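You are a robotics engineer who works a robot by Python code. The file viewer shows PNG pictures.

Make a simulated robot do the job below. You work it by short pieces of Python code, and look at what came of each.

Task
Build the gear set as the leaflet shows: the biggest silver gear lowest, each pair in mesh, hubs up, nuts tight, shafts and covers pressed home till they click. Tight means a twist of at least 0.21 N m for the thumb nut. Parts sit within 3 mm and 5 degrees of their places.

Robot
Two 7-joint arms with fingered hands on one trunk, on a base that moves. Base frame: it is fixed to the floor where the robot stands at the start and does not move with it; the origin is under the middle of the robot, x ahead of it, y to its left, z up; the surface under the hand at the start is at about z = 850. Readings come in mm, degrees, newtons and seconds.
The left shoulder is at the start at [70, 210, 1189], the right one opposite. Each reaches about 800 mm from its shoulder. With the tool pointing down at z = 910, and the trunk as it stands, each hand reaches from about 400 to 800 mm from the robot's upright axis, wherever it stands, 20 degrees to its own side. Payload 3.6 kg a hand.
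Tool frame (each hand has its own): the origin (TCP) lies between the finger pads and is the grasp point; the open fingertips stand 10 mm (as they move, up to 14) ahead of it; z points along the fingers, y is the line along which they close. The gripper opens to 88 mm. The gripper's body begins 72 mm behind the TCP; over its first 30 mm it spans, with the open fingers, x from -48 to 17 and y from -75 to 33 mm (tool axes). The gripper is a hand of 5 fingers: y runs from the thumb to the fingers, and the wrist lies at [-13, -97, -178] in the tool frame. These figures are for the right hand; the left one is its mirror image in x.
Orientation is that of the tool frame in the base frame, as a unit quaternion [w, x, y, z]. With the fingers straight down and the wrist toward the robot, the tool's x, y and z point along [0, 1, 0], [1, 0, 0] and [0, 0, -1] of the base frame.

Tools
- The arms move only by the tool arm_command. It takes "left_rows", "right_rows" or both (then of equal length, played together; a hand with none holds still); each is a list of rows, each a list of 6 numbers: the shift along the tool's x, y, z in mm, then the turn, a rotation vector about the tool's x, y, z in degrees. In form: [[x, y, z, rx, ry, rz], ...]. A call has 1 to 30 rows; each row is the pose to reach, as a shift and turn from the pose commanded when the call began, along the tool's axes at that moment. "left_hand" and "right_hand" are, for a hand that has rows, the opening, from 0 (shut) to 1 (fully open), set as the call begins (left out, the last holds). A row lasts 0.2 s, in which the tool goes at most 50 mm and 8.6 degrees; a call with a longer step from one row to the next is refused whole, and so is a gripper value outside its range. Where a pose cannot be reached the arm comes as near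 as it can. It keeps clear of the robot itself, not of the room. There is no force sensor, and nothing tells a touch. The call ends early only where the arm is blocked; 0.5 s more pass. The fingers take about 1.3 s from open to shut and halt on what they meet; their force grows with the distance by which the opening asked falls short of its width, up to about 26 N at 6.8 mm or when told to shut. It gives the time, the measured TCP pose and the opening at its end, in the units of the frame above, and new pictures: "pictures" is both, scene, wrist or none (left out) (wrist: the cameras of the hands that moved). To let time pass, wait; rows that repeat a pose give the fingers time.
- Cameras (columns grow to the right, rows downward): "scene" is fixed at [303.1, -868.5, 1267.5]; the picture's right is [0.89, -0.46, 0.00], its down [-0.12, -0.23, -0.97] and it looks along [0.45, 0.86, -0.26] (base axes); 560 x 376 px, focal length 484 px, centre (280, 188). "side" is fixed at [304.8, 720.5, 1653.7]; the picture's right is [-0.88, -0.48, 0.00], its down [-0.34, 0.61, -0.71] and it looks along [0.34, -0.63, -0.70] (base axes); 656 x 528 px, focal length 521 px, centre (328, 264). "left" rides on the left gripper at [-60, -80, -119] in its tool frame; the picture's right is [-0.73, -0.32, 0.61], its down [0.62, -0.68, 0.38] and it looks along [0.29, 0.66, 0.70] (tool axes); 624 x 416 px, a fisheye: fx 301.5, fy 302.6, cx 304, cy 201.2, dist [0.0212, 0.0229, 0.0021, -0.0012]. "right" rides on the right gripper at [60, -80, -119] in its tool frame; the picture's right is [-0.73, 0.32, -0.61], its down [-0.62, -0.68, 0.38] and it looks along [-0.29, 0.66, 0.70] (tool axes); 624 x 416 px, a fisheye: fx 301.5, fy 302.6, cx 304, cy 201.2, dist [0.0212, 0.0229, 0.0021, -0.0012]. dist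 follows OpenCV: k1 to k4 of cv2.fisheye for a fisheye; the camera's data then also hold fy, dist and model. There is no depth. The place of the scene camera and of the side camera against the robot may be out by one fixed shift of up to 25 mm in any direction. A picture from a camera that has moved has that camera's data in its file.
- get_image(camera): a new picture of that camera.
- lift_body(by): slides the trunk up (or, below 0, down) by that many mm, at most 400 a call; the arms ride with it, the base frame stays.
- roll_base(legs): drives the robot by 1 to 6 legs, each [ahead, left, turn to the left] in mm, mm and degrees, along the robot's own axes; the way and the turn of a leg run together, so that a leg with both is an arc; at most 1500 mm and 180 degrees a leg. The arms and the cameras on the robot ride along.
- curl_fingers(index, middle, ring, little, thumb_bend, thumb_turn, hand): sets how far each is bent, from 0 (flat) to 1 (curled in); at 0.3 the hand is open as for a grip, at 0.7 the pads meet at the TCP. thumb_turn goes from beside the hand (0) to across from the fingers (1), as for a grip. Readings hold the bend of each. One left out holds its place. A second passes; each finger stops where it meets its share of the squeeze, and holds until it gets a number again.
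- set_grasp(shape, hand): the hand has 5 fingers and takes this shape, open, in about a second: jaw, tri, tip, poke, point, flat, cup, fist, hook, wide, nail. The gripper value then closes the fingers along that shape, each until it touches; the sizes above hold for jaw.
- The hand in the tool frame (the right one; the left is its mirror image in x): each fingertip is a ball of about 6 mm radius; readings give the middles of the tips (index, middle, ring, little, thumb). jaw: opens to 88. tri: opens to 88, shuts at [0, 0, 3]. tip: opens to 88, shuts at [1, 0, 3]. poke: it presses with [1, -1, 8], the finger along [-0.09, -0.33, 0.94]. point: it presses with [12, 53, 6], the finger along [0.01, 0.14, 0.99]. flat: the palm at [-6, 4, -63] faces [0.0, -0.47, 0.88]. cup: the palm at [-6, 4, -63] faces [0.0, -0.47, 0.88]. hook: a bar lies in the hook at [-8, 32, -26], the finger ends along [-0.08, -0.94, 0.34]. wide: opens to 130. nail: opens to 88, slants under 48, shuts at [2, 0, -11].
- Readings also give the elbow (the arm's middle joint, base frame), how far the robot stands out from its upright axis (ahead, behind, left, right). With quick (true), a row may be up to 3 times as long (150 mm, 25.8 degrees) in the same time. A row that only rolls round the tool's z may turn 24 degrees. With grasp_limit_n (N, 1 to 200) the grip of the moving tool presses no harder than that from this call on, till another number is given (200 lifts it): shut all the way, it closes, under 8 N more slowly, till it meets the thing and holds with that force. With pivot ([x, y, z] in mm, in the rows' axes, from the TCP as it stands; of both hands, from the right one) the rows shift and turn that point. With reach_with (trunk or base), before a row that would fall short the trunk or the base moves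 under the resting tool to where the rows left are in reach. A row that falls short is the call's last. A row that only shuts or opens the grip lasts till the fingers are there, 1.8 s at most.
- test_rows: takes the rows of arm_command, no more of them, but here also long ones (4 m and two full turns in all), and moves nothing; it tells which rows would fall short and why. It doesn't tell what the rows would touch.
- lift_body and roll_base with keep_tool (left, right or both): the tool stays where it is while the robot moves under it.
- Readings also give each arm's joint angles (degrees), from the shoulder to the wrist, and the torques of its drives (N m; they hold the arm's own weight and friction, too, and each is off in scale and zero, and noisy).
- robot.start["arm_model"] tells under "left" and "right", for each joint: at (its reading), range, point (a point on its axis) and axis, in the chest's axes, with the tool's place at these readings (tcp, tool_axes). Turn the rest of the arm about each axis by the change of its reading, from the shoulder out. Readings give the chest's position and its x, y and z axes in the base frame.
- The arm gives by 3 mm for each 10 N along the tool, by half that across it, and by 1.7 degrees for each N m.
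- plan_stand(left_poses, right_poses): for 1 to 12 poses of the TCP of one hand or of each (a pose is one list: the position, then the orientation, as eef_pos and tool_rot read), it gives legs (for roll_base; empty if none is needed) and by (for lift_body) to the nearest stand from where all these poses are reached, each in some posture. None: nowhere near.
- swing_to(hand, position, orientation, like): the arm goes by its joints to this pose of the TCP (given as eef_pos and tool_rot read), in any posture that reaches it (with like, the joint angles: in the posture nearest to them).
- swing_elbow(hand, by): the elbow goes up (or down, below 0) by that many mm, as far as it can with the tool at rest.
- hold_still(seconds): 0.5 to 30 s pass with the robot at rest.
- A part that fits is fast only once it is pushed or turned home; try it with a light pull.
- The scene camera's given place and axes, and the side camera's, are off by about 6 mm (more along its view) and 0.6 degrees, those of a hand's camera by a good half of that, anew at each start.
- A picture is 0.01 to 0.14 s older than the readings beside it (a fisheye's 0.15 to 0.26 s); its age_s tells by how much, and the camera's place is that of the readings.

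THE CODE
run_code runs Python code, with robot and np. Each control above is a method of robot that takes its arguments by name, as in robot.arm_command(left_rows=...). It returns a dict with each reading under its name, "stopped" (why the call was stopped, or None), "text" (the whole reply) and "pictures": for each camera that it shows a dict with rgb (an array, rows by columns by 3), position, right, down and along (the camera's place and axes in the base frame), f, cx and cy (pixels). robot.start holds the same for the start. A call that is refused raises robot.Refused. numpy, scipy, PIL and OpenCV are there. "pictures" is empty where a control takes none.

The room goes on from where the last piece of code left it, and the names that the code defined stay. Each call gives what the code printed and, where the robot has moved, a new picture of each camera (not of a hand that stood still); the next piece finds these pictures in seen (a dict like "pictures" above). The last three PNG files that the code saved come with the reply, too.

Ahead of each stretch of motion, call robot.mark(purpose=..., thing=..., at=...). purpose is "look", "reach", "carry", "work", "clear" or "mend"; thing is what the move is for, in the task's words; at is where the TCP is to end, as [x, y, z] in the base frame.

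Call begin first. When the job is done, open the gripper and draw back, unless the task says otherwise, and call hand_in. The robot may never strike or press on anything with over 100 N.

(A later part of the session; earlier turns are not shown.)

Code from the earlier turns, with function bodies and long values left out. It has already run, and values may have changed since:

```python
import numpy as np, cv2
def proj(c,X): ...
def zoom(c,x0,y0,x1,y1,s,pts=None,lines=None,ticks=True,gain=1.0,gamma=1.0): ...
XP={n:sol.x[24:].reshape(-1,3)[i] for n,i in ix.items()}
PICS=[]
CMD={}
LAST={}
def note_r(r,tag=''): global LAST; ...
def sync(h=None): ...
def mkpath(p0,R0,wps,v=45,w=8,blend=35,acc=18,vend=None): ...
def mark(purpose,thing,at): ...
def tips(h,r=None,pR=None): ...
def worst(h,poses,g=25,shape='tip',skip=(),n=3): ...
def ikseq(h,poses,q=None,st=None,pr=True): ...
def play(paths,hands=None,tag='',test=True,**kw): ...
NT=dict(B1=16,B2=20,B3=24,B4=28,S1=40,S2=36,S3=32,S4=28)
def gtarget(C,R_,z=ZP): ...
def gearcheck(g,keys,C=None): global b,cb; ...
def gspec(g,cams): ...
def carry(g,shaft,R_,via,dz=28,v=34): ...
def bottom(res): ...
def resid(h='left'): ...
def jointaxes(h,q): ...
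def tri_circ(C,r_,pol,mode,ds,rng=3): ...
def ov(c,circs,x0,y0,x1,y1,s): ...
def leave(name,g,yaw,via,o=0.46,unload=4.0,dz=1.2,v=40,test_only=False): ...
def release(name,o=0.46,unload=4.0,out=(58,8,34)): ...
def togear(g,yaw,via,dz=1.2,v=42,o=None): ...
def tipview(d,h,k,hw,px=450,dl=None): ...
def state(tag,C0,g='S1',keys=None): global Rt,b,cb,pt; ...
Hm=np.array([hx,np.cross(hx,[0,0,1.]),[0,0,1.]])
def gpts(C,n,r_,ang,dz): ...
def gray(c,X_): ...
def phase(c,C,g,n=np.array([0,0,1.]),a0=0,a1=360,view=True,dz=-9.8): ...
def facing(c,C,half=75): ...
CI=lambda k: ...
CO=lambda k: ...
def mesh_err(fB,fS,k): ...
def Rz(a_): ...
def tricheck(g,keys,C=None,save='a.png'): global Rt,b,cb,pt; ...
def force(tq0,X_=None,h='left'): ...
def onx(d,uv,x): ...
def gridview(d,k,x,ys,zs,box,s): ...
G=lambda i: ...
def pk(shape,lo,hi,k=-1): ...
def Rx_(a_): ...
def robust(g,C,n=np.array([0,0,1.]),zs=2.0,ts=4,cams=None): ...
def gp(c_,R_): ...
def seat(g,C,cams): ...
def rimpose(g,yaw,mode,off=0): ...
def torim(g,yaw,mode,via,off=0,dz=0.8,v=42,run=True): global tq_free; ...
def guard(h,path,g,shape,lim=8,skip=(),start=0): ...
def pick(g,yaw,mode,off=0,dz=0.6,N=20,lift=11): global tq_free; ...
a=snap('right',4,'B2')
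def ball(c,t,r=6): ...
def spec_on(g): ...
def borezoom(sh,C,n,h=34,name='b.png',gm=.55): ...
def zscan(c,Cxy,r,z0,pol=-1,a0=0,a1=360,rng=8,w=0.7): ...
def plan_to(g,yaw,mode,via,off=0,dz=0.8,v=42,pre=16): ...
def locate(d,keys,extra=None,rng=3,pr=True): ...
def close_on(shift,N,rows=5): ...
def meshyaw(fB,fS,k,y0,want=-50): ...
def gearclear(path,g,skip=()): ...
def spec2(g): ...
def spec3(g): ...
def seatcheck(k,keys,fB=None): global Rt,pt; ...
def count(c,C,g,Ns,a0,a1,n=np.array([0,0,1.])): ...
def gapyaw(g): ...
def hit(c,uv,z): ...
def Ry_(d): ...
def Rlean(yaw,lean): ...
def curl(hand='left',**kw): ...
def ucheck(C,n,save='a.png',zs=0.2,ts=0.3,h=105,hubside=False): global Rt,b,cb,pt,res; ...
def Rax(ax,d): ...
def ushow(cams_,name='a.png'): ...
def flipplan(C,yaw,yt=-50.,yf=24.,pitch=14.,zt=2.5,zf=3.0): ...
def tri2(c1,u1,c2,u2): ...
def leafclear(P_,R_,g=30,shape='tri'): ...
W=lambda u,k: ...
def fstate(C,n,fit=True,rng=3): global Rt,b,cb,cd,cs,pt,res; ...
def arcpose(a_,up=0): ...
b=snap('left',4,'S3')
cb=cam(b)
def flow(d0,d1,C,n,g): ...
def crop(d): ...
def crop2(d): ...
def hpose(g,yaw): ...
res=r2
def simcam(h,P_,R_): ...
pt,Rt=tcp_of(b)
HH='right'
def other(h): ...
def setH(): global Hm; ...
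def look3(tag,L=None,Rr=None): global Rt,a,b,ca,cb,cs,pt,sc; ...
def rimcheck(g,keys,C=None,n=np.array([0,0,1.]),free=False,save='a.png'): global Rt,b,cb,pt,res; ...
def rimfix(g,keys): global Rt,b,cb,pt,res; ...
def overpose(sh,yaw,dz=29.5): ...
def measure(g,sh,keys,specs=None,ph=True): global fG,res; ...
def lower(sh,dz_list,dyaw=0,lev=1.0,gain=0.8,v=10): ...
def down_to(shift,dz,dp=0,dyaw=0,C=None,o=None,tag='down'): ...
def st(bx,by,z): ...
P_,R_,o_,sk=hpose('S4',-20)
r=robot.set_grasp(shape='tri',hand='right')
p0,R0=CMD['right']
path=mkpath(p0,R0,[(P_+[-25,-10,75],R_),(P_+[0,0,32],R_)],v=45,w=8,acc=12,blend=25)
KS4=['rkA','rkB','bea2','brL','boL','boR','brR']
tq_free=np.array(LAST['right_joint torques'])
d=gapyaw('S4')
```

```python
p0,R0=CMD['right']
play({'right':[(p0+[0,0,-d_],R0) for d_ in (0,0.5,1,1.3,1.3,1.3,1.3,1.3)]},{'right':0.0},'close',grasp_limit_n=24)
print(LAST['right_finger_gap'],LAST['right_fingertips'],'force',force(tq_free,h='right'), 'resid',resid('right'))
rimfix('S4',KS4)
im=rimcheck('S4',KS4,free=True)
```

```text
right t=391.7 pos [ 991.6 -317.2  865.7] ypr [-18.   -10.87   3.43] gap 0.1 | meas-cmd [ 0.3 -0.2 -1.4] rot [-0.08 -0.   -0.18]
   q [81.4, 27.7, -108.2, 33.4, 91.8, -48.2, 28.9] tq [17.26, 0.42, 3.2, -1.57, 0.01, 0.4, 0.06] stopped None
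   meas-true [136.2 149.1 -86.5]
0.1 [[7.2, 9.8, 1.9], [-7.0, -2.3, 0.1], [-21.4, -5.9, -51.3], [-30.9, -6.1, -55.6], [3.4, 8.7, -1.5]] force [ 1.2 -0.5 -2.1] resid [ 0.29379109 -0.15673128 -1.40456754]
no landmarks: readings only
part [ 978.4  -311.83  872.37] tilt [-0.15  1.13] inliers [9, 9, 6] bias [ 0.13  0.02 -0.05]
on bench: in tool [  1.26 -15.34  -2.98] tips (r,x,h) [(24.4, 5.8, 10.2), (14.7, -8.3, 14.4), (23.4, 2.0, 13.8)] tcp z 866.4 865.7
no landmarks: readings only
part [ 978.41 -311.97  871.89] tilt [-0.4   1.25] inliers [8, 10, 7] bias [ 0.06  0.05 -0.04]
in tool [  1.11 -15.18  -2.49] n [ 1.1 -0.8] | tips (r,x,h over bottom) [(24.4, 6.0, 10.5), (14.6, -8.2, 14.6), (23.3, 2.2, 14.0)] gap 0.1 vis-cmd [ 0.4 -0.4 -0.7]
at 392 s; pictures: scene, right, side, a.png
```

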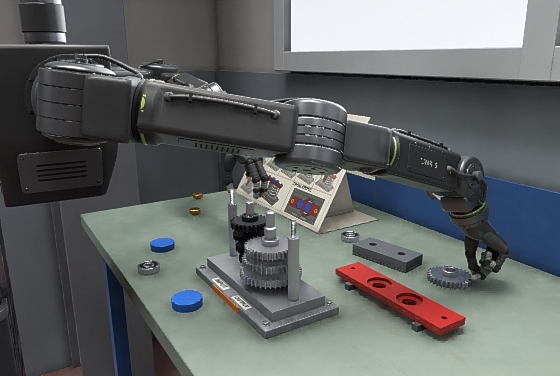

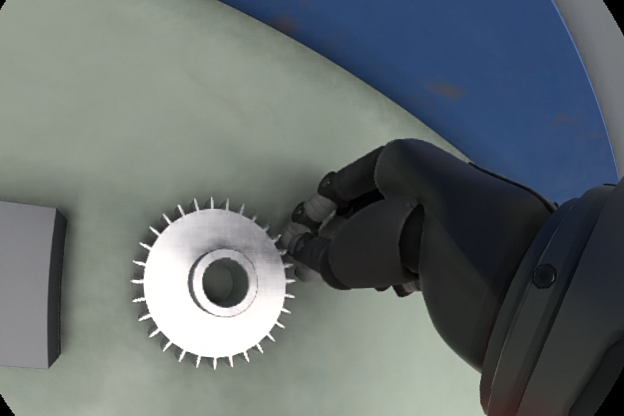

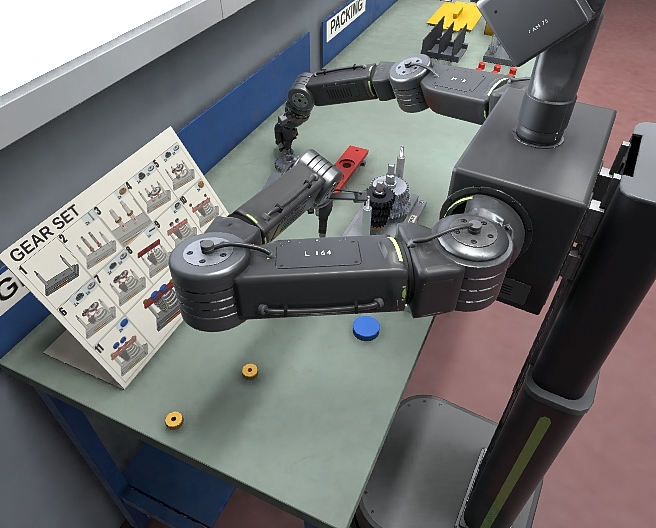

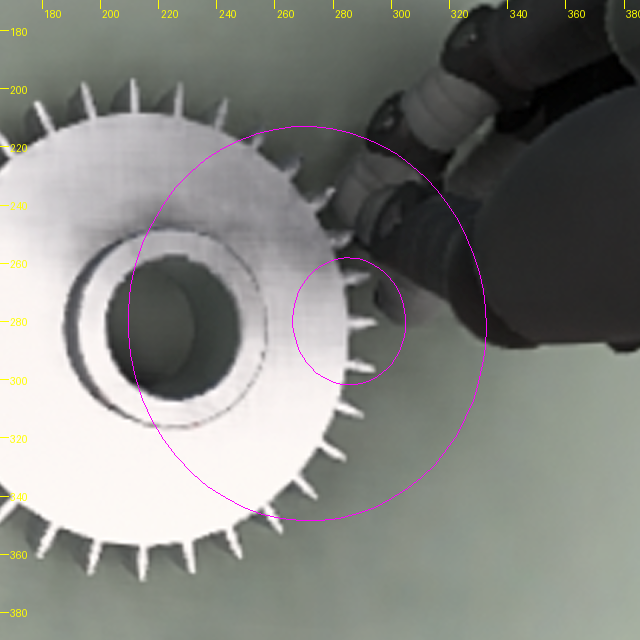

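```python
C0=hit(cb,(225,282),872.4); print(C0)
XP['S4_0']=XP['S4'].copy(); XP['S4']=C0
im=rimcheck('S4',KS4,free=True)
rimfix('S4',KS4)
print(res[0]-XP['S4_0'], Hm@(res[0]-XP['S4_0']))
f_,im2=phase(cb,res[0],'S4')
for k in PICS[-6:] if isinstance(PICS,list) else list(PICS.values())[-6:]:
    print(k['tag'],k['cam'],k['r']['time'],k['r']['right_bend'])
im2.save('b.png')
```

```text
[ 969.65858617 -283.06177032  872.4       ]
no landmarks: readings only
part [ 969.63 -283.22  872.71] tilt [-0.18  0.62] inliers [55, 63, 9, 62] bias [ 0.11 -0.44 -1.15  0.02]
in tool [ 25.75 -32.24   0.08] n [ 0.5 -0.4] | tips (r,x,h over bottom) [(44.9, -18.7, 9.5), (44.0, -32.9, 13.6), (46.2, -22.5, 13.0)] gap 0.1 vis-cmd [ 0.4 -0.4 -0.7]
no landmarks: readings only
part [ 969.65 -283.27  872.52] tilt [-0.17  0.59] inliers [55, 64, 13, 62] bias [ 0.15 -0.39 -1.15  0.12]
on bench: in tool [ 25.67 -32.12   0.37] tips (r,x,h) [(44.8, -18.6, 10.2), (43.9, -32.8, 14.4), (46.1, -22.4, 13.8)] tcp z 866.4 865.7
[-1.39378021e+01  3.04327985e+01  6.31138271e-03] [ 2.47152413e+01 -2.25737546e+01  6.31138271e-03]
S4 phase 10.2 pitch 12.0 score 2.74
S4 right 387.3 [0.38, 0.37, 0.95, 0.96, 0.37, 0.98]
S4 right 387.3 [0.38, 0.37, 0.95, 0.96, 0.37, 0.98]
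S4 right 391.7 [0.68, 0.73, 0.99, 1.0, 0.7, 1.0]
S4 right 391.7 [0.68, 0.73, 0.99, 1.0, 0.7, 1.0]
S4 right 391.7 [0.68, 0.73, 0.99, 1.0, 0.7, 1.0]
S4 right 391.7 [0.68, 0.73, 0.99, 1.0, 0.7, 1.0]
at 392 s; pictures: a.png, b.png
```

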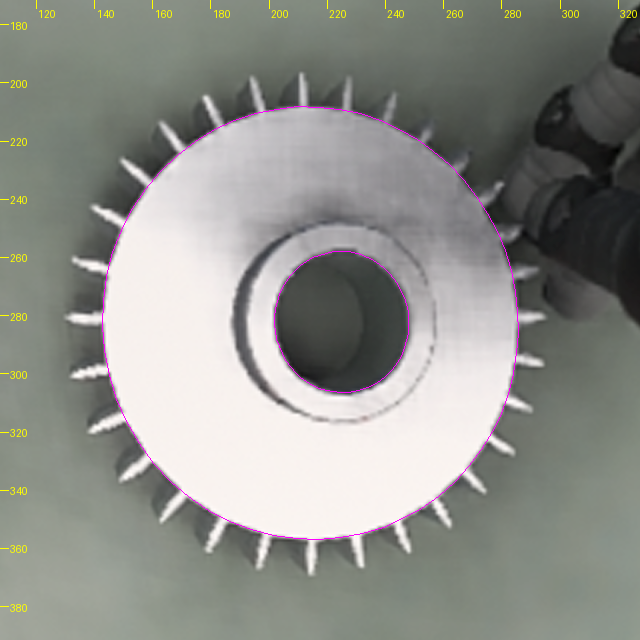

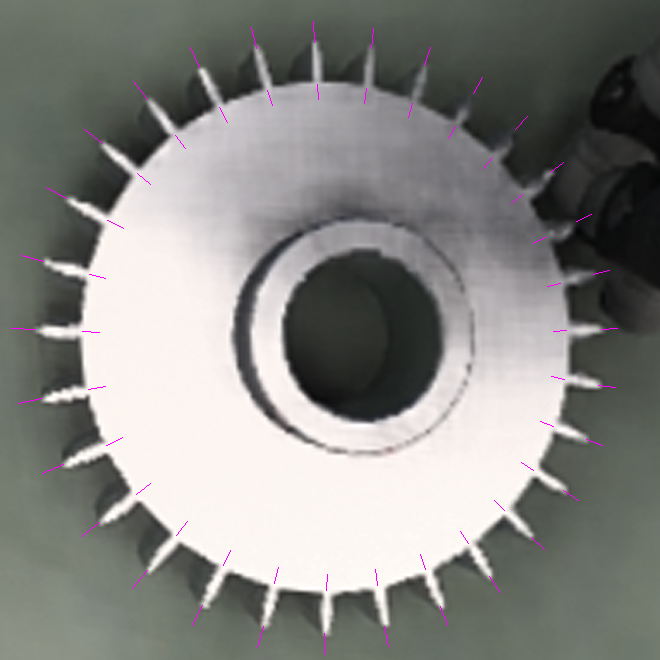

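```python
XP['S4']=res[0].copy()
P_,R_,o_,sk=hpose('S4',-19.8)
mark('mend','silver gear 4',P_.tolist())
p0,R0=CMD['right']
away=-Hm[0]*2+Hm[1]*2
play({'right':mkpath(p0,R0,[(p0+away+[0,0,10],R0),(p0+away+[0,0,30],R0)],v=15,acc=8,blend=3,vend=10)},None,'up')
p0,R0=CMD['right']
Ph=P_+R_[:,1]*np.array([1,1,0])*0.5+[0,0,24]
path=mkpath(p0,R0,[(Ph+[0,0,8],R_),(Ph,R_)],v=9,acc=5,blend=5)
print(len(path)); guard('right',path,72,'tri',lim=8)
play({'right':path},{'right':o_},'over S4')
rimfix('S4',KS4); im=rimcheck('S4',KS4); d=gapyaw('S4'); print(LAST['right_fingertips'],resid('right'))
```

```text
right t=393.0 pos [ 991.9 -319.2  898. ] ypr [-18.   -10.8    3.33] gap 0.1 | meas-cmd [-0.7  0.4  0.9] rot [-0.18 -0.07 -0.17]
   q [85.1, 30.4, -107.9, 38.3, 90.2, -51.1, 30.8] tq [17.03, 1.2, 3.57, -0.99, -0.09, 0.26, 0.0] stopped None
   meas-true [136.6 149.8 -84.2]
7
clear [('table', np.float64(16.5), 6, [7.0, 72.0, 3.0]), ('foot', np.float64(187.8), 6, [0.0, -76.0, -6.0]), ('plate', np.float64(203.1), 6, [0.0, -80.0, -16.0]), ('S1', np.float64(210.6), 6, [0.0, -80.0, -16.0])]
right t=395.7 pos [ 974.6 -284.4  893.6] ypr [-19.3  -10.8    3.71] gap 73.7 | meas-cmd [-1.2  1.1  1.2] rot [-0.05  0.01  0.51]
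   q [88.9, 33.1, -114.3, 52.6, 85.4, -50.2, 46.3] tq [15.79, 0.29, 4.45, -1.81, -0.07, 0.26, -0.01] stopped None
   meas-true [115.  146.9 -83.8]
locate right ['rkB'] dp [ 0.78 -0.38 -0.08 -0.01 -0.01 -0.03] max res px 0.08 tcp [ 975.66 -285.26  892.85] [-19.43 -10.76   3.72]
part [ 970.56 -283.3   872.51] tilt [-0.42  0.25] inliers [65, 37, 55] bias [-0.1   0.15  0.41]
on bench: in tool [ 0.13 -1.28 21.11] tips (r,x,h) [(46.2, 7.6, 27.9), (45.8, -6.8, 28.0), (36.1, -0.3, 45.6)] tcp z 892.8 893.6
locate right ['rkB'] dp [ 0.78 -0.39 -0.08 -0.01 -0.01 -0.03] max res px 0.08 tcp [ 975.66 -285.26  892.84] [-19.43 -10.76   3.72]
part [ 970.56 -283.3   872.51] tilt [-0.41  0.27] inliers [65, 37, 55] bias [-0.09  0.14  0.41]
in tool [ 0.17 -1.33 21.02] n [ 0.1 -0.5] | tips (r,x,h over bottom) [(46.3, 7.5, 27.5), (45.9, -6.9, 27.5), (36.1, -0.4, 45.7)] gap 73.7 vis-cmd [-0.1  0.2  0.4]
S4 phase 10.4 pitch 12.0 score 3.14
hand dir -19.8 turn 0.2
[[7.4, 41.9, 4.3], [-7.0, 41.5, 4.3], [-20.6, -6.2, -46.3], [-30.1, -5.9, -52.4], [0.0, -41.7, 3.2]] [-1.16785374  1.10446983  1.19543246]
at 396 s; pictures: scene, right, side, a.png
```

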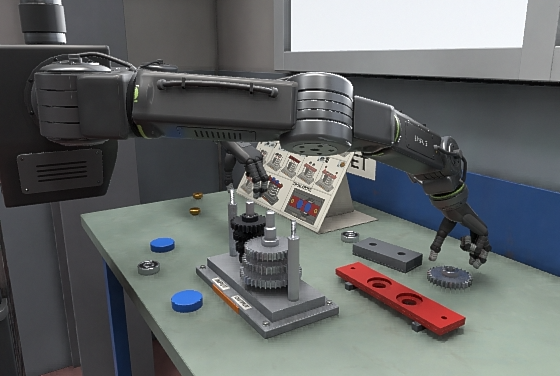

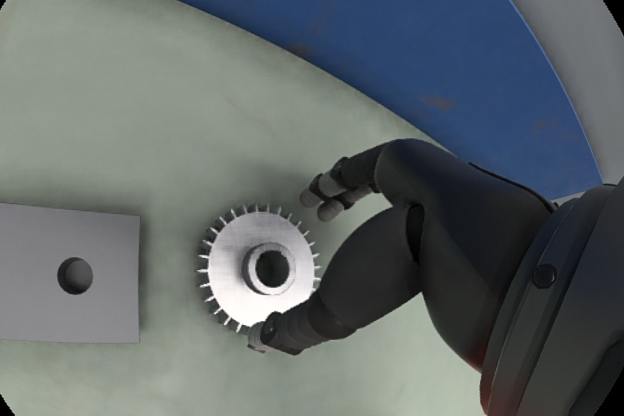

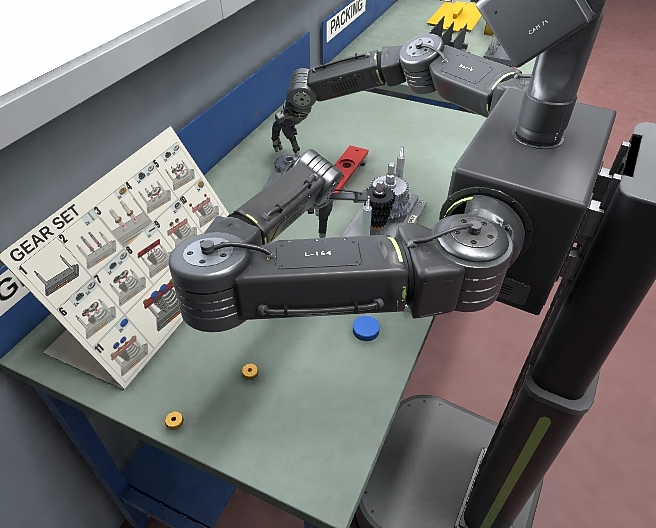

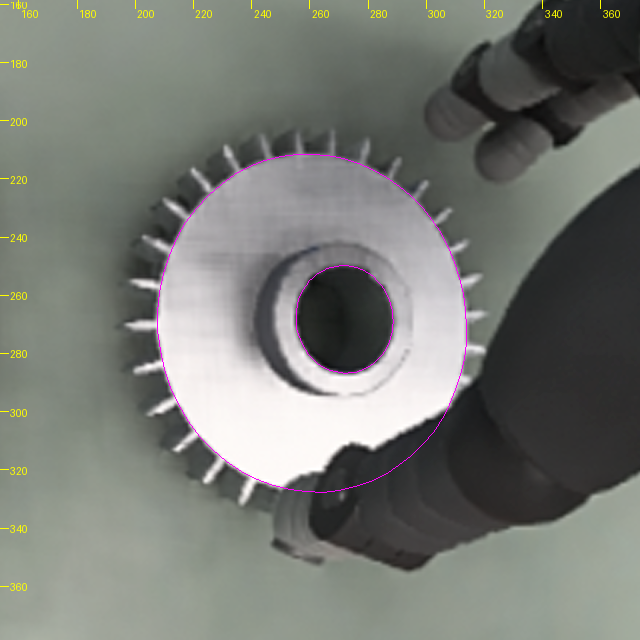

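```python
tq_free=np.array(LAST['right_joint torques'])
XP['S4'][:2]=res[0][:2]
down_to((-0.3,3.8),22.8,dp=-0.8,dyaw=d,C=res[0],o=0.715)
rimfix('S4',KS4); im=rimcheck('S4',KS4); d=gapyaw('S4'); print(LAST['right_fingertips'],resid('right'))
T=tips('right',pR=(pt,Rt))
zoom(cb,190,160,370,380,4,lines=[ball(cb,t) for t in T[[0,1,4]]],gamma=.7).save('b.png')
```

```text
right t=396.8 pos [ 979.6 -286.9  869.7] ypr [-19.46 -10.09   3.52] gap 63.4 | meas-cmd [0.3 0.1 0.1] rot [-0.    0.07  0.14]
   q [85.7, 31.3, -113.7, 48.7, 84.9, -47.8, 45.4] tq [16.22, 0.51, 3.81, -1.89, -0.17, 0.39, 0.04] stopped None
   meas-true [118.  147.7 -84.9]
resid [0.3 0.1 0.1] force [-1.   0.5  0.2]
locate right ['rkB'] dp [ 0.04  0.49  0.08  0.    0.   -0.01] max res px 0.05 tcp [ 979.7  -286.65  870.28] [-19.49 -10.22   3.5 ]
part [ 970.22 -282.32  871.65] tilt [-0.14  0.44] inliers [65, 26, 46] bias [-0.29  0.15 -0.07]
on bench: in tool [  1.25 -10.85  -0.09] tips (r,x,h) [(46.2, 5.9, 8.4), (46.9, -7.9, 8.4), (27.3, -2.0, 23.1)] tcp z 870.3 869.7
locate right ['rkB'] dp [ 0.03  0.49  0.08  0.    0.   -0.01] max res px 0.05 tcp [ 979.7  -286.64  870.28] [-19.49 -10.22   3.5 ]
part [ 970.21 -282.32  871.63] tilt [-0.14  0.45] inliers [66, 25, 44] bias [-0.28  0.16 -0.06]
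in tool [  0.91 -10.45   0.61] n [ 0.4 -0.3] | tips (r,x,h over bottom) [(45.9, 6.3, 9.0), (46.6, -7.5, 8.8), (27.6, -1.7, 24.0)] gap 63.4 vis-cmd [0.4 0.4 0.7]
S4 phase 10.2 pitch 12.0 score 3.17
hand dir -19.6 turn -0.2
[[7.1, 36.3, 2.7], [-6.7, 36.7, 2.7], [-20.6, -6.2, -46.3], [-29.7, -7.0, -51.5], [-0.7, -38.2, 2.0]] [0.3461518  0.14399609 0.09543246]
at 397 s; pictures: scene, right, side, a.png, b.png
```

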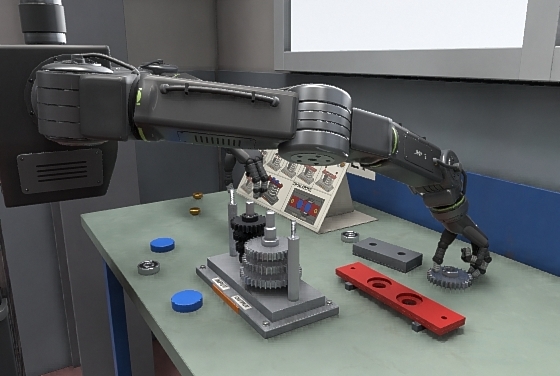

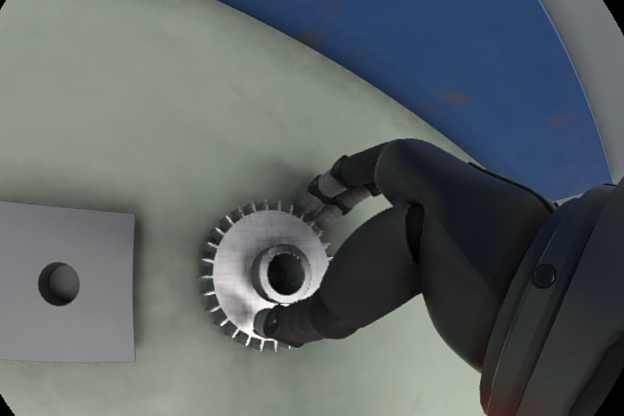

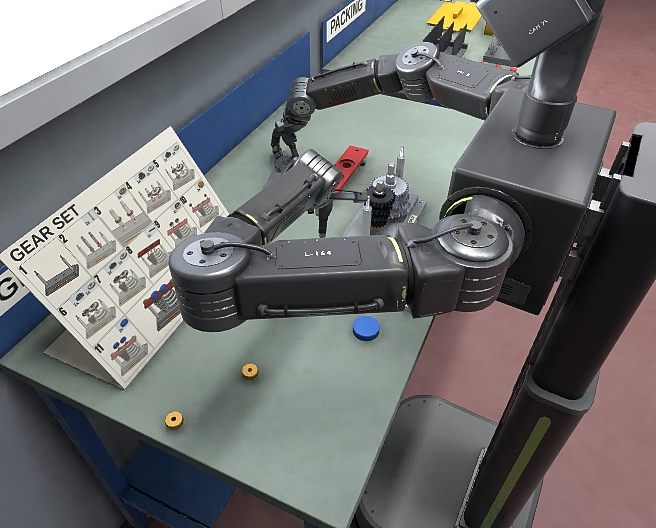

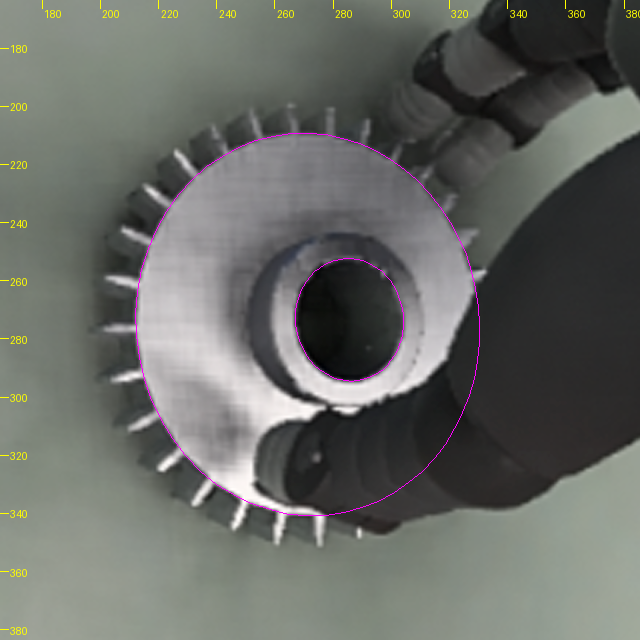

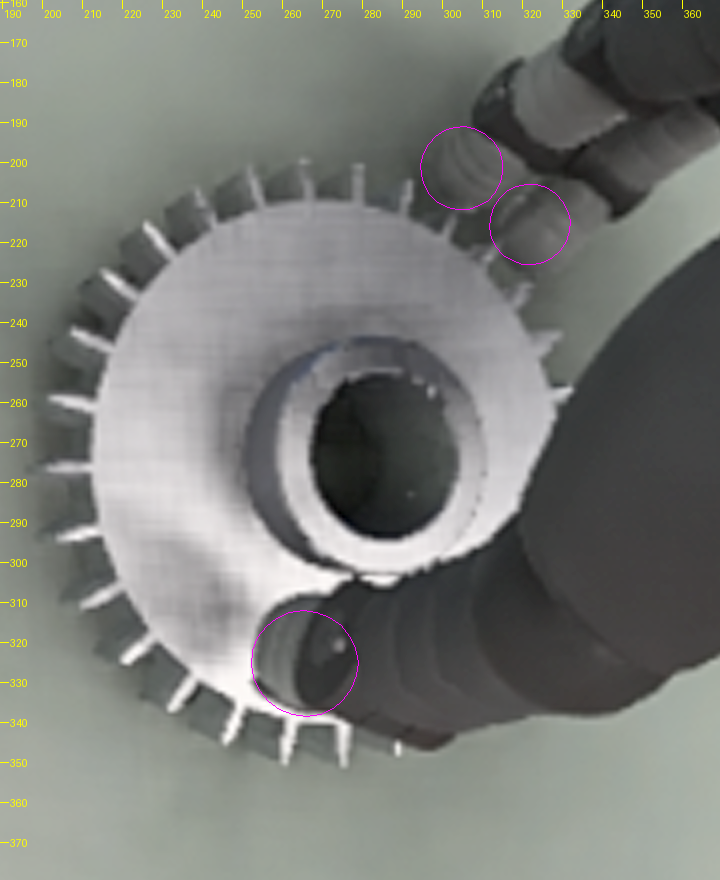

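```python
p0,R0=CMD['right']
s=1.5*Hm[0]
play({'right':[(p0+s*0.6+[0,0,-2],R0),(p0+s+[0,0,-3.2],R0)]},None,'sink')
print('force',force(tq_free,h='right'))
rimfix('S4',KS4); im=rimcheck('S4',KS4); d=gapyaw('S4'); print(LAST['right_fingertips'],resid('right'))
T=tips('right',pR=(pt,Rt))
zoom(cb,190,160,370,380,4,lines=[ball(cb,t) for t in T[[0,1,4]]],gamma=.7).save('a.png')
```

```text
right t=397.5 pos [ 978.5 -285.6  867. ] ypr [-19.46 -10.09   3.52] gap 63.3 | meas-cmd [-1.3  0.   0.6] rot [-0.    0.07  0.14]
   q [85.2, 31.0, -113.6, 48.2, 84.9, -47.6, 45.4] tq [16.04, 0.47, 3.96, -1.86, -0.19, 0.37, 0.04] stopped None
   meas-true [115.7 148.  -84.4]
force [-1.   0.5  0.4]
locate right ['rkB'] dp [ 0.43 -0.52 -0.11 -0.01 -0.   -0.01] max res px 0.06 tcp [ 979.84 -286.17  866.79] [-19.53 -10.15   3.44]
part [ 970.21 -282.37  871.86] tilt [-0.2   0.35] inliers [70, 35, 40] bias [-0.32  0.07 -0.06]
on bench: in tool [  0.61 -11.4   -3.55] tips (r,x,h) [(47.8, 6.9, 4.8), (47.7, -6.8, 4.3), (27.4, -1.4, 19.5)] tcp z 866.8 867.0
locate right ['rkB'] dp [ 0.43 -0.52 -0.11 -0.01 -0.   -0.01] max res px 0.07 tcp [ 979.84 -286.18  866.79] [-19.53 -10.15   3.44]
part [ 970.21 -282.43  871.75] tilt [-0.24  0.33] inliers [70, 35, 40] bias [-0.3   0.06 -0.03]
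in tool [  0.31 -11.07  -2.96] n [ 0.2 -0.3] | tips (r,x,h over bottom) [(47.6, 7.2, 5.2), (47.4, -6.5, 4.6), (27.6, -1.0, 20.3)] gap 63.3 vis-cmd [ 0.1 -0.5  0.4]
S4 phase 10.2 pitch 12.0 score 3.37
hand dir -19.6 turn -0.2
[[7.5, 37.9, 2.6], [-6.2, 37.9, 3.1], [-20.6, -6.2, -46.3], [-29.7, -7.0, -51.5], [-0.7, -38.2, 2.0]] [-1.25702555  0.03090992  0.59543246]
at 398 s; pictures: scene, right, side, a.png
```

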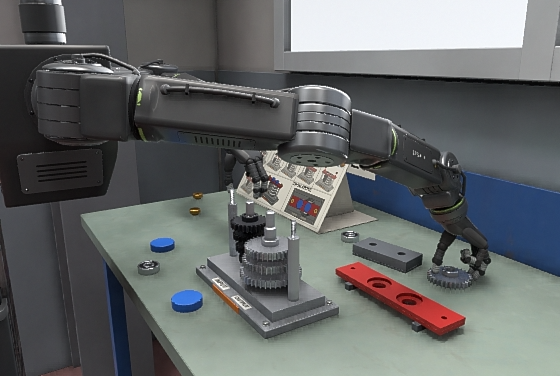

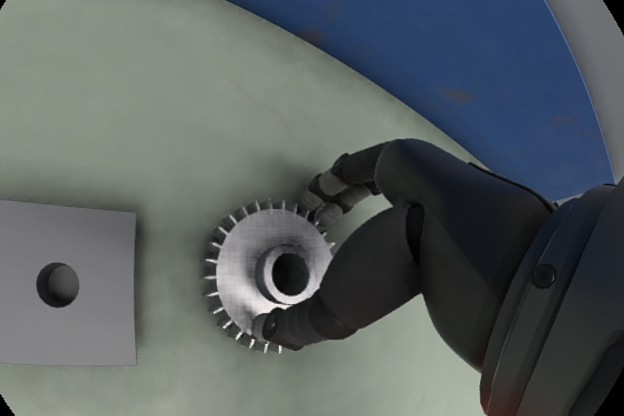

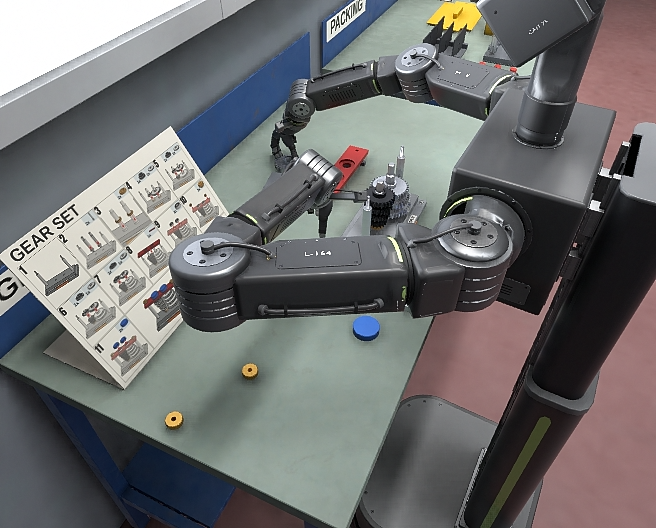

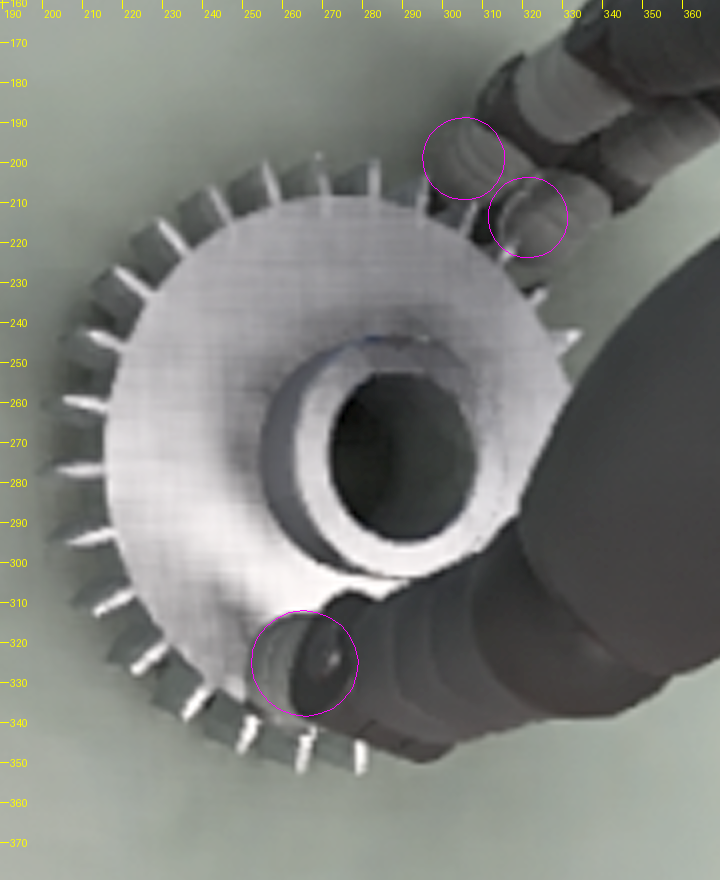

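```python
p0,R0=CMD['right']
play({'right':[(p0,R0)]*2},{'right':0.0},'close',grasp_limit_n=8)
print(LAST['right_finger_gap'],LAST['right_fingertips'],'force',force(tq_free,h='right'))
rimfix('S4',KS4); im=rimcheck('S4',KS4,free=True); d=gapyaw('S4'); print(b['r']['right_fingertips'],resid('right'))
T=tips('right',pR=(pt,Rt))
zoom(cb,190,160,370,380,4,lines=[ball(cb,t) for t in T[[0,1,4]]],gamma=.7).save('a.png')
```

```text
right t=399.5 pos [ 978.6 -285.5  866.7] ypr [-19.47 -10.02   3.43] gap 49.9 | meas-cmd [-1.2  0.1  0.3] rot [-0.09  0.    0.15]
   q [85.2, 31.0, -113.7, 48.3, 84.7, -47.5, 45.6] tq [16.7, 1.35, 3.85, -1.56, -0.16, 0.38, 0.03] stopped None
   meas-true [115.8 148.1 -84.7]
49.9 [[8.2, 31.4, 2.9], [-7.8, 32.1, 3.3], [-20.9, -5.9, -51.5], [-30.5, -7.1, -57.3], [-0.4, -31.2, 3.6]] force [-0.4  0.8 -0.8]
locate right ['rkB'] dp [ 0.82  0.01 -0.04 -0.    0.   -0.04] max res px 0.06 tcp [ 980.23 -285.58  866.59] [-19.56 -10.07   3.38]
part [ 968.3  -282.26  872.48] tilt [-0.13  0.78] inliers [44, 31, 8, 46] bias [-0.38 -0.03  0.74  0.16]
on bench: in tool [ -0.92 -13.18  -3.44] tips (r,x,h) [(43.6, 9.1, 5.5), (43.8, -6.9, 5.0), (19.0, 0.5, 16.4)] tcp z 866.6 866.7
locate right ['rkB'] dp [ 0.82  0.01 -0.04 -0.    0.   -0.04] max res px 0.06 tcp [ 980.24 -285.58  866.59] [-19.56 -10.07   3.38]
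part [ 968.28 -282.15  872.71] tilt [-0.1   0.83] inliers [45, 28, 8, 47] bias [-0.39 -0.08  0.71  0.07]
in tool [ -0.78 -13.33  -3.73] n [ 0.7 -0.4] | tips (r,x,h over bottom) [(43.7, 9.0, 5.1), (43.9, -7.0, 4.4), (18.9, 0.3, 16.2)] gap 49.9 vis-cmd [0.5 0.1 0.2]
S4 phase 10.0 pitch 12.0 score 3.36
hand dir -19.6 turn -0.4
[[8.2, 31.4, 2.9], [-7.8, 32.1, 3.3], [-20.9, -5.9, -51.5], [-30.5, -7.1, -57.3], [-0.4, -31.2, 3.6]] [-1.15702555  0.13090992  0.29543246]
at 400 s; pictures: scene, right, side, a.png
```

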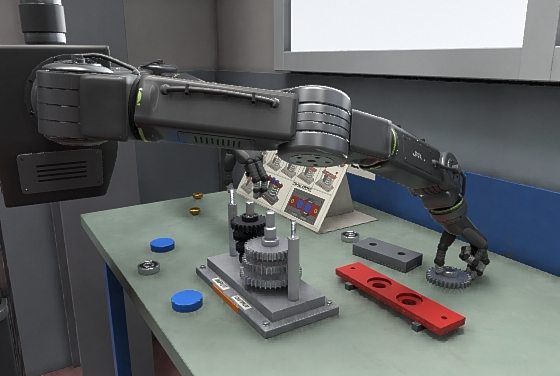

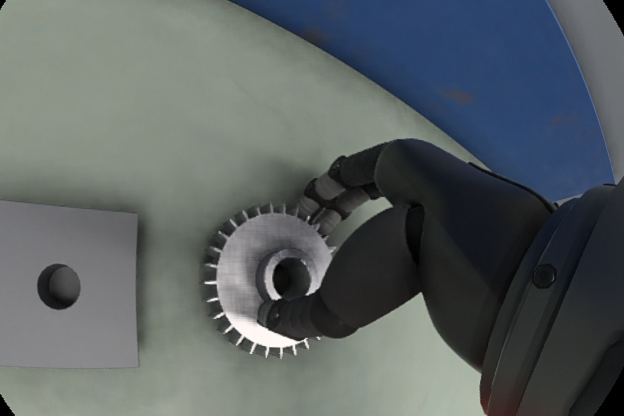

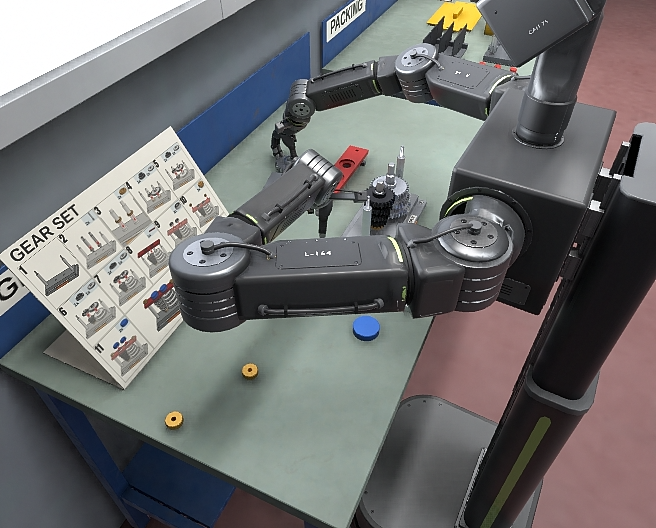

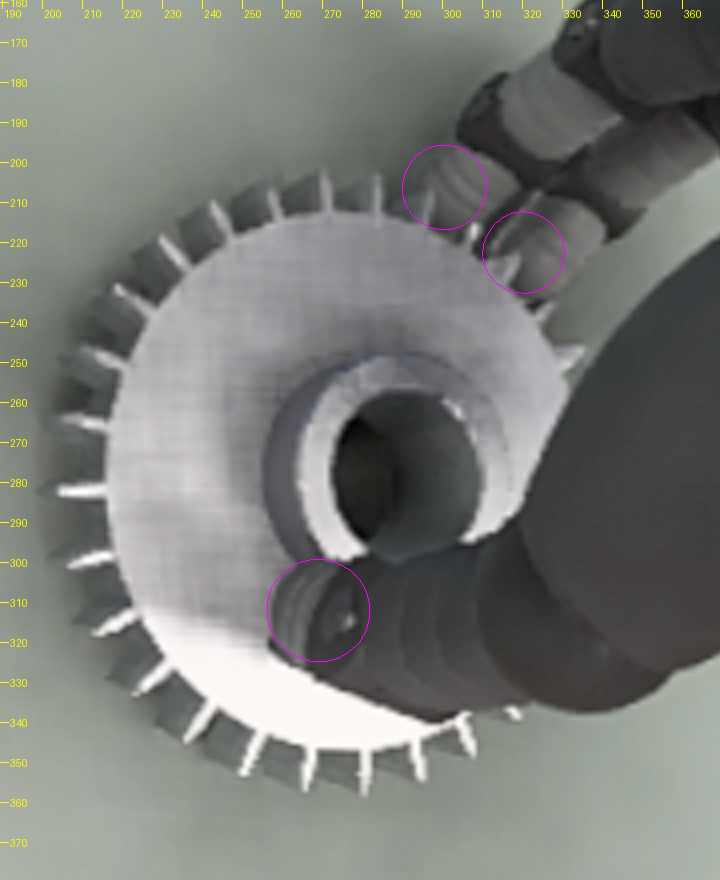

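```python
def holdcheck(g,keys,C=None):
    im=rimcheck(g,keys,C,free=True,save=None); print(b['r'][HH+'_fingertips'],'resid',resid(HH).round(1),'phase-hand',end=' '); gapyaw(g)
    T=tips(HH,pR=(pt,Rt))
    zoom(cb,190,160,370,380,4,lines=[ball(cb,t) for t in T[[0,1,4]]]+[proj(cb,gpts(res[0],res[1],NT[g]*1.25-3.125,np.arange(0,361,6),-9.8))],gamma=.7).save('a.png')
XP['S4'][:2]=res[0][:2]
d8=b
play({'right':[(p0,R0)]*3},{'right':0.0},'close',grasp_limit_n=16)
holdcheck('S4',KS4)
```

```text
right t=400.2 pos [ 978.7 -285.5  866.6] ypr [-19.48  -9.89   3.25] gap 45.9 | meas-cmd [-1.1  0.1  0.2] rot [-0.28 -0.13  0.16]
   q [85.2, 31.0, -113.7, 48.4, 84.6, -47.4, 45.7] tq [17.01, 0.91, 3.93, -2.06, -0.18, 0.32, 0.01] stopped None
   meas-true [115.9 148.1 -84.8]
locate right ['rkB'] dp [ 0.71  0.26  0.01 -0.    0.   -0.04] max res px 0.06 tcp [ 980.21 -285.44  866.11] [-19.56  -9.96   3.32]
part [ 968.54 -282.73  872.7 ] tilt [0.07 0.64] inliers [45, 20, 3, 49] bias [-0.22  0.08 -0.06  0.01]
in tool [ -1.36 -12.91  -4.31] n [ 0.6 -0.2] | tips (r,x,h over bottom) [(41.5, 9.4, 4.9), (43.4, -6.4, 4.2), (17.6, 2.6, 16.0)] gap 45.9 vis-cmd [ 0.5  0.2 -0.3]
[[8.0, 29.6, 3.1], [-7.8, 32.1, 3.3], [-20.9, -4.1, -54.4], [-31.6, -5.2, -59.4], [1.3, -29.3, 2.9]] resid [-1.1  0.1  0.2] phase-hand S4 phase 10.8 pitch 12.0 score 3.26
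hand dir -19.6 turn 0.4
at 400 s; pictures: scene, right, side, a.png
```

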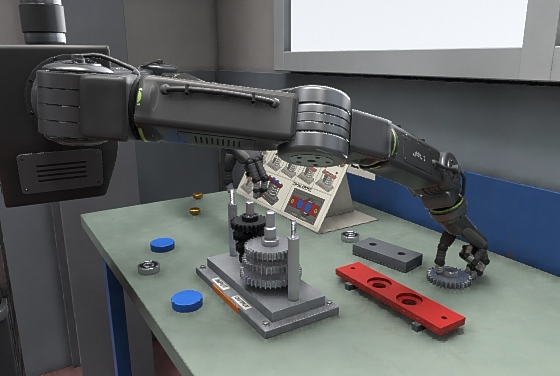

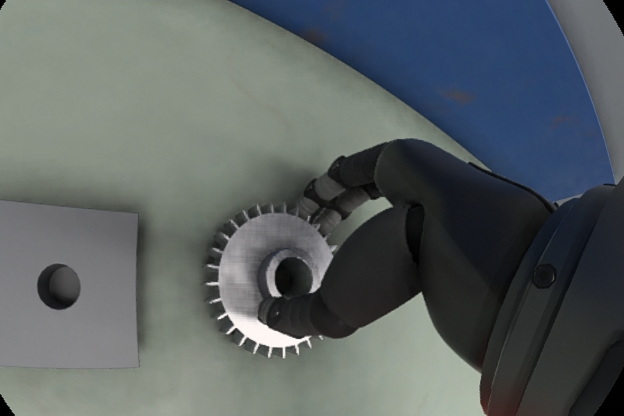

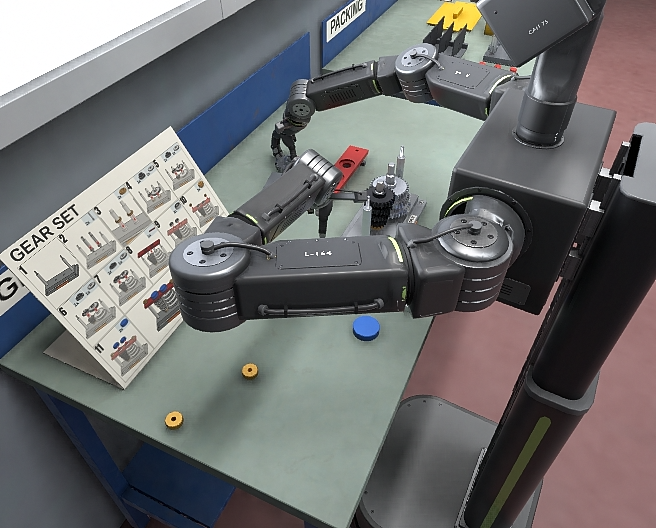

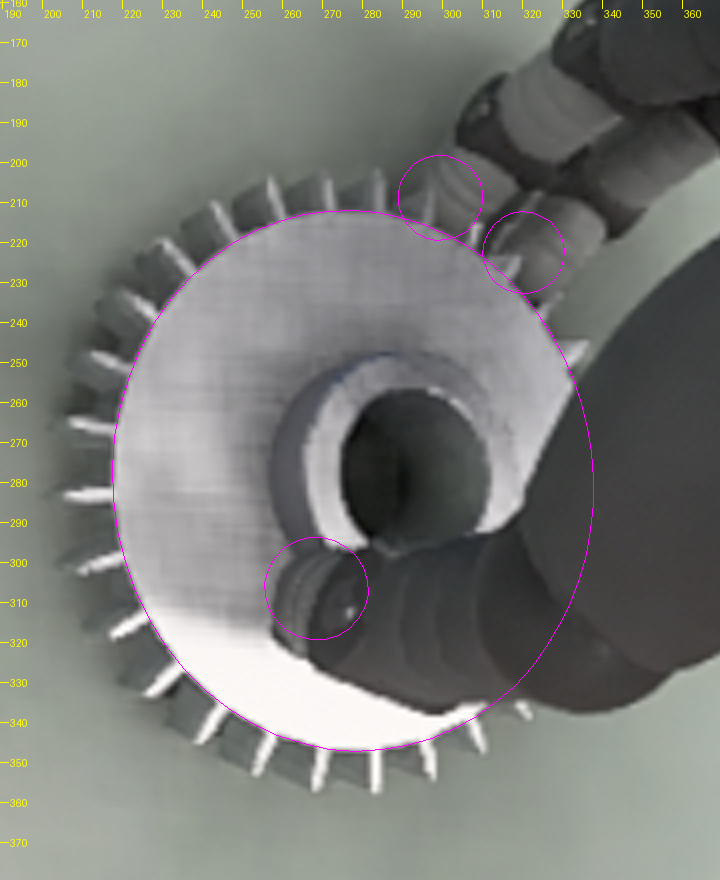

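```python
d16=b; res16=res
mark('carry','silver gear 4 onto the OUTPUT shaft',(XP['tO']+[0,0,32]).tolist())
play({'right':[(p0+[0,0,d_],R0) for d_ in (1.5,4,7,10,12,13)]},None,'lift')
holdcheck('S4',KS4,XP['S4']+[0,0,11])
print('force',force(tq_free,h='right'))
```

```text
right t=401.8 pos [ 980.1 -285.8  879.7] ypr [-19.47 -10.02   3.43] gap 45.2 | meas-cmd [ 0.3 -0.2  0.3] rot [-0.09  0.    0.15]
   q [86.6, 31.8, -113.3, 49.8, 84.4, -48.8, 45.8] tq [19.16, 1.54, 4.69, -1.87, -0.27, 0.38, 0.07] stopped None
   meas-true [117.3 147.8 -84.7]
locate right ['rkB'] dp [ 0.97 -0.66 -0.14 -0.01 -0.01 -0.03] max res px 0.09 tcp [ 981.39 -286.54  879.07] [-19.51 -10.07   3.45]
part [ 969.82 -284.76  885.21] tilt [ 0.26 -1.12] inliers [43, 19, 0, 52] bias [-0.35  0.29  0.02 -0.  ]
in tool [ -2.19 -12.44  -3.9 ] n [-1.   0.6] | tips (r,x,h over bottom) [(43.1, 10.0, 5.0), (42.3, -5.5, 4.3), (17.4, 2.3, 16.3)] gap 45.2 vis-cmd [ 1.6 -0.9 -0.3]
[[7.8, 31.6, 3.3], [-7.7, 31.8, 4.3], [-21.7, -4.2, -54.7], [-30.4, -5.0, -60.5], [0.1, -28.7, 2.7]] resid [ 0.3 -0.2  0.3] phase-hand S4 phase 0.0 pitch 12.0 score 2.77
hand dir -19.6 turn 1.6
force [ 0.9  0.9 -5.4]
at 402 s; pictures: scene, right, side, a.png
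```

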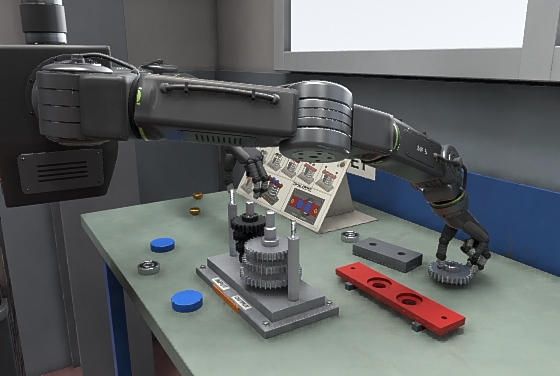

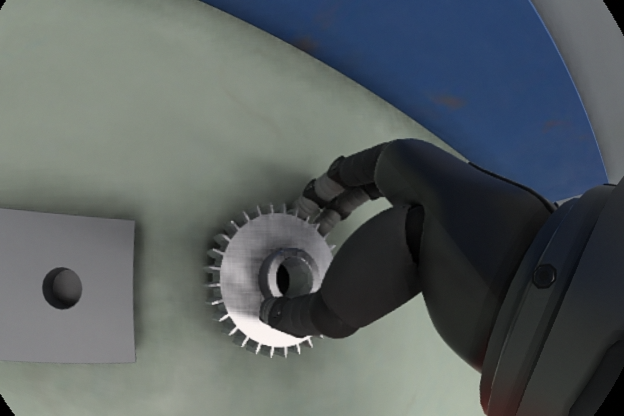

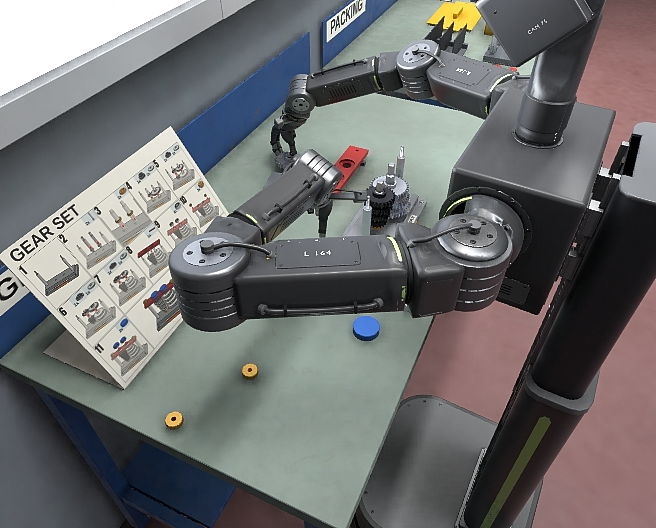

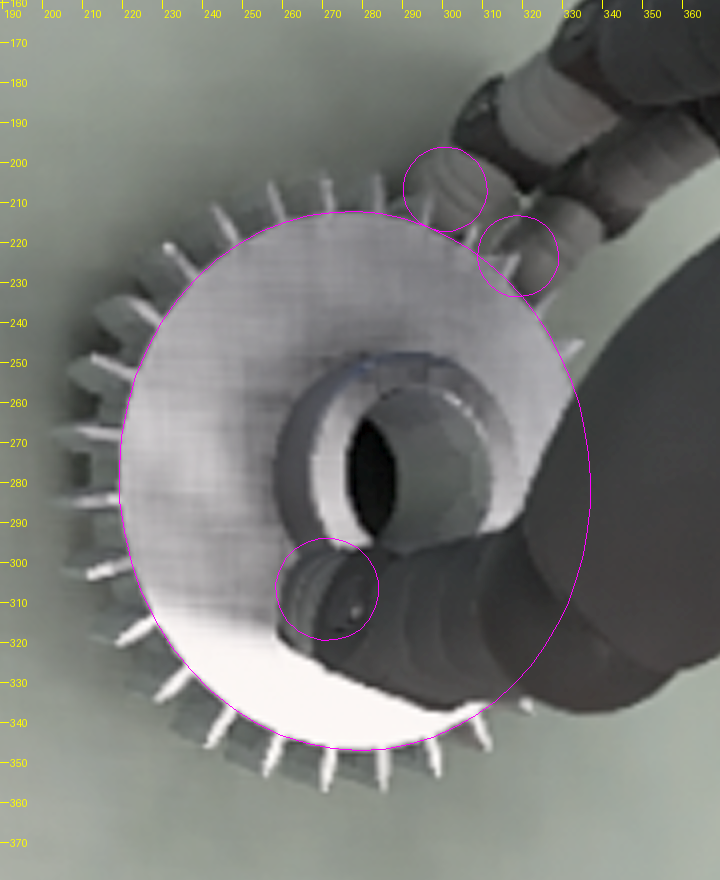

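```python
dA=b; resA=res
r=robot.hold_still(seconds=1.5); note_r(r,'hold')
holdcheck('S4',KS4,resA[0])
def pxflow(d0,d1,boxes):
    import cv2
    A_=np.array(d0['rgb'],np.float32).mean(2); B_=np.array(d1['rgb'],np.float32).mean(2); out=[]
    for x0,y0,x1,y1 in boxes:
        W=np.eye(2,3,dtype=np.float32)
        try:
            cc,W=cv2.findTransformECC(A_[y0:y1,x0:x1],B_[y0:y1,x0:x1],W,cv2.MOTION_TRANSLATION,(3,100,1e-5),None,3); out.append(W[:,2].round(2).tolist())
        except Exception as e: out.append(None)
    return out
BX=[(255,245,300,295),(255,335,300,360),(250,200,290,225)]
print(pxflow(d8,d16,BX),pxflow(d16,dA,BX),pxflow(dA,b,BX))
```

```text
locate right ['rkB'] dp [ 0.7  -0.14 -0.06 -0.   -0.   -0.03] max res px 0.06 tcp [ 981.07 -285.92  879.15] [-19.51 -10.07   3.46]
part [ 969.47 -284.22  885.15] tilt [ 0.21 -1.07] inliers [41, 23, 52] bias [-0.34  0.31  0.02]
in tool [ -2.28 -12.41  -3.77] n [-0.9  0.6] | tips (r,x,h over bottom) [(43.1, 10.1, 5.1), (42.3, -5.4, 4.4), (17.4, 2.3, 16.4)] gap 45.5 vis-cmd [ 1.3 -0.3 -0.3]
[[7.8, 31.6, 3.3], [-7.7, 31.8, 4.3], [-21.7, -4.2, -54.7], [-30.4, -5.0, -60.5], [0.1, -28.7, 2.7]] resid [ 0.3 -0.1  0.3] phase-hand S4 phase 0.0 pitch 12.0 score 2.75
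hand dir -19.6 turn 1.6
[[1.840000033378601, -0.23999999463558197], [2.890000104904175, -0.49000000953674316], [0.6299999952316284, 0.05999999865889549]] [[1.409999966621399, 0.47999998927116394], [2.049999952316284, -0.2199999988079071], [-0.07000000029802322, 0.6600000262260437]] [[0.0, 0.03999999910593033], [0.009999999776482582, -0.009999999776482582], [0.029999999329447746, -0.019999999552965164]]
at 403 s; pictures: scene, side, a.png
```

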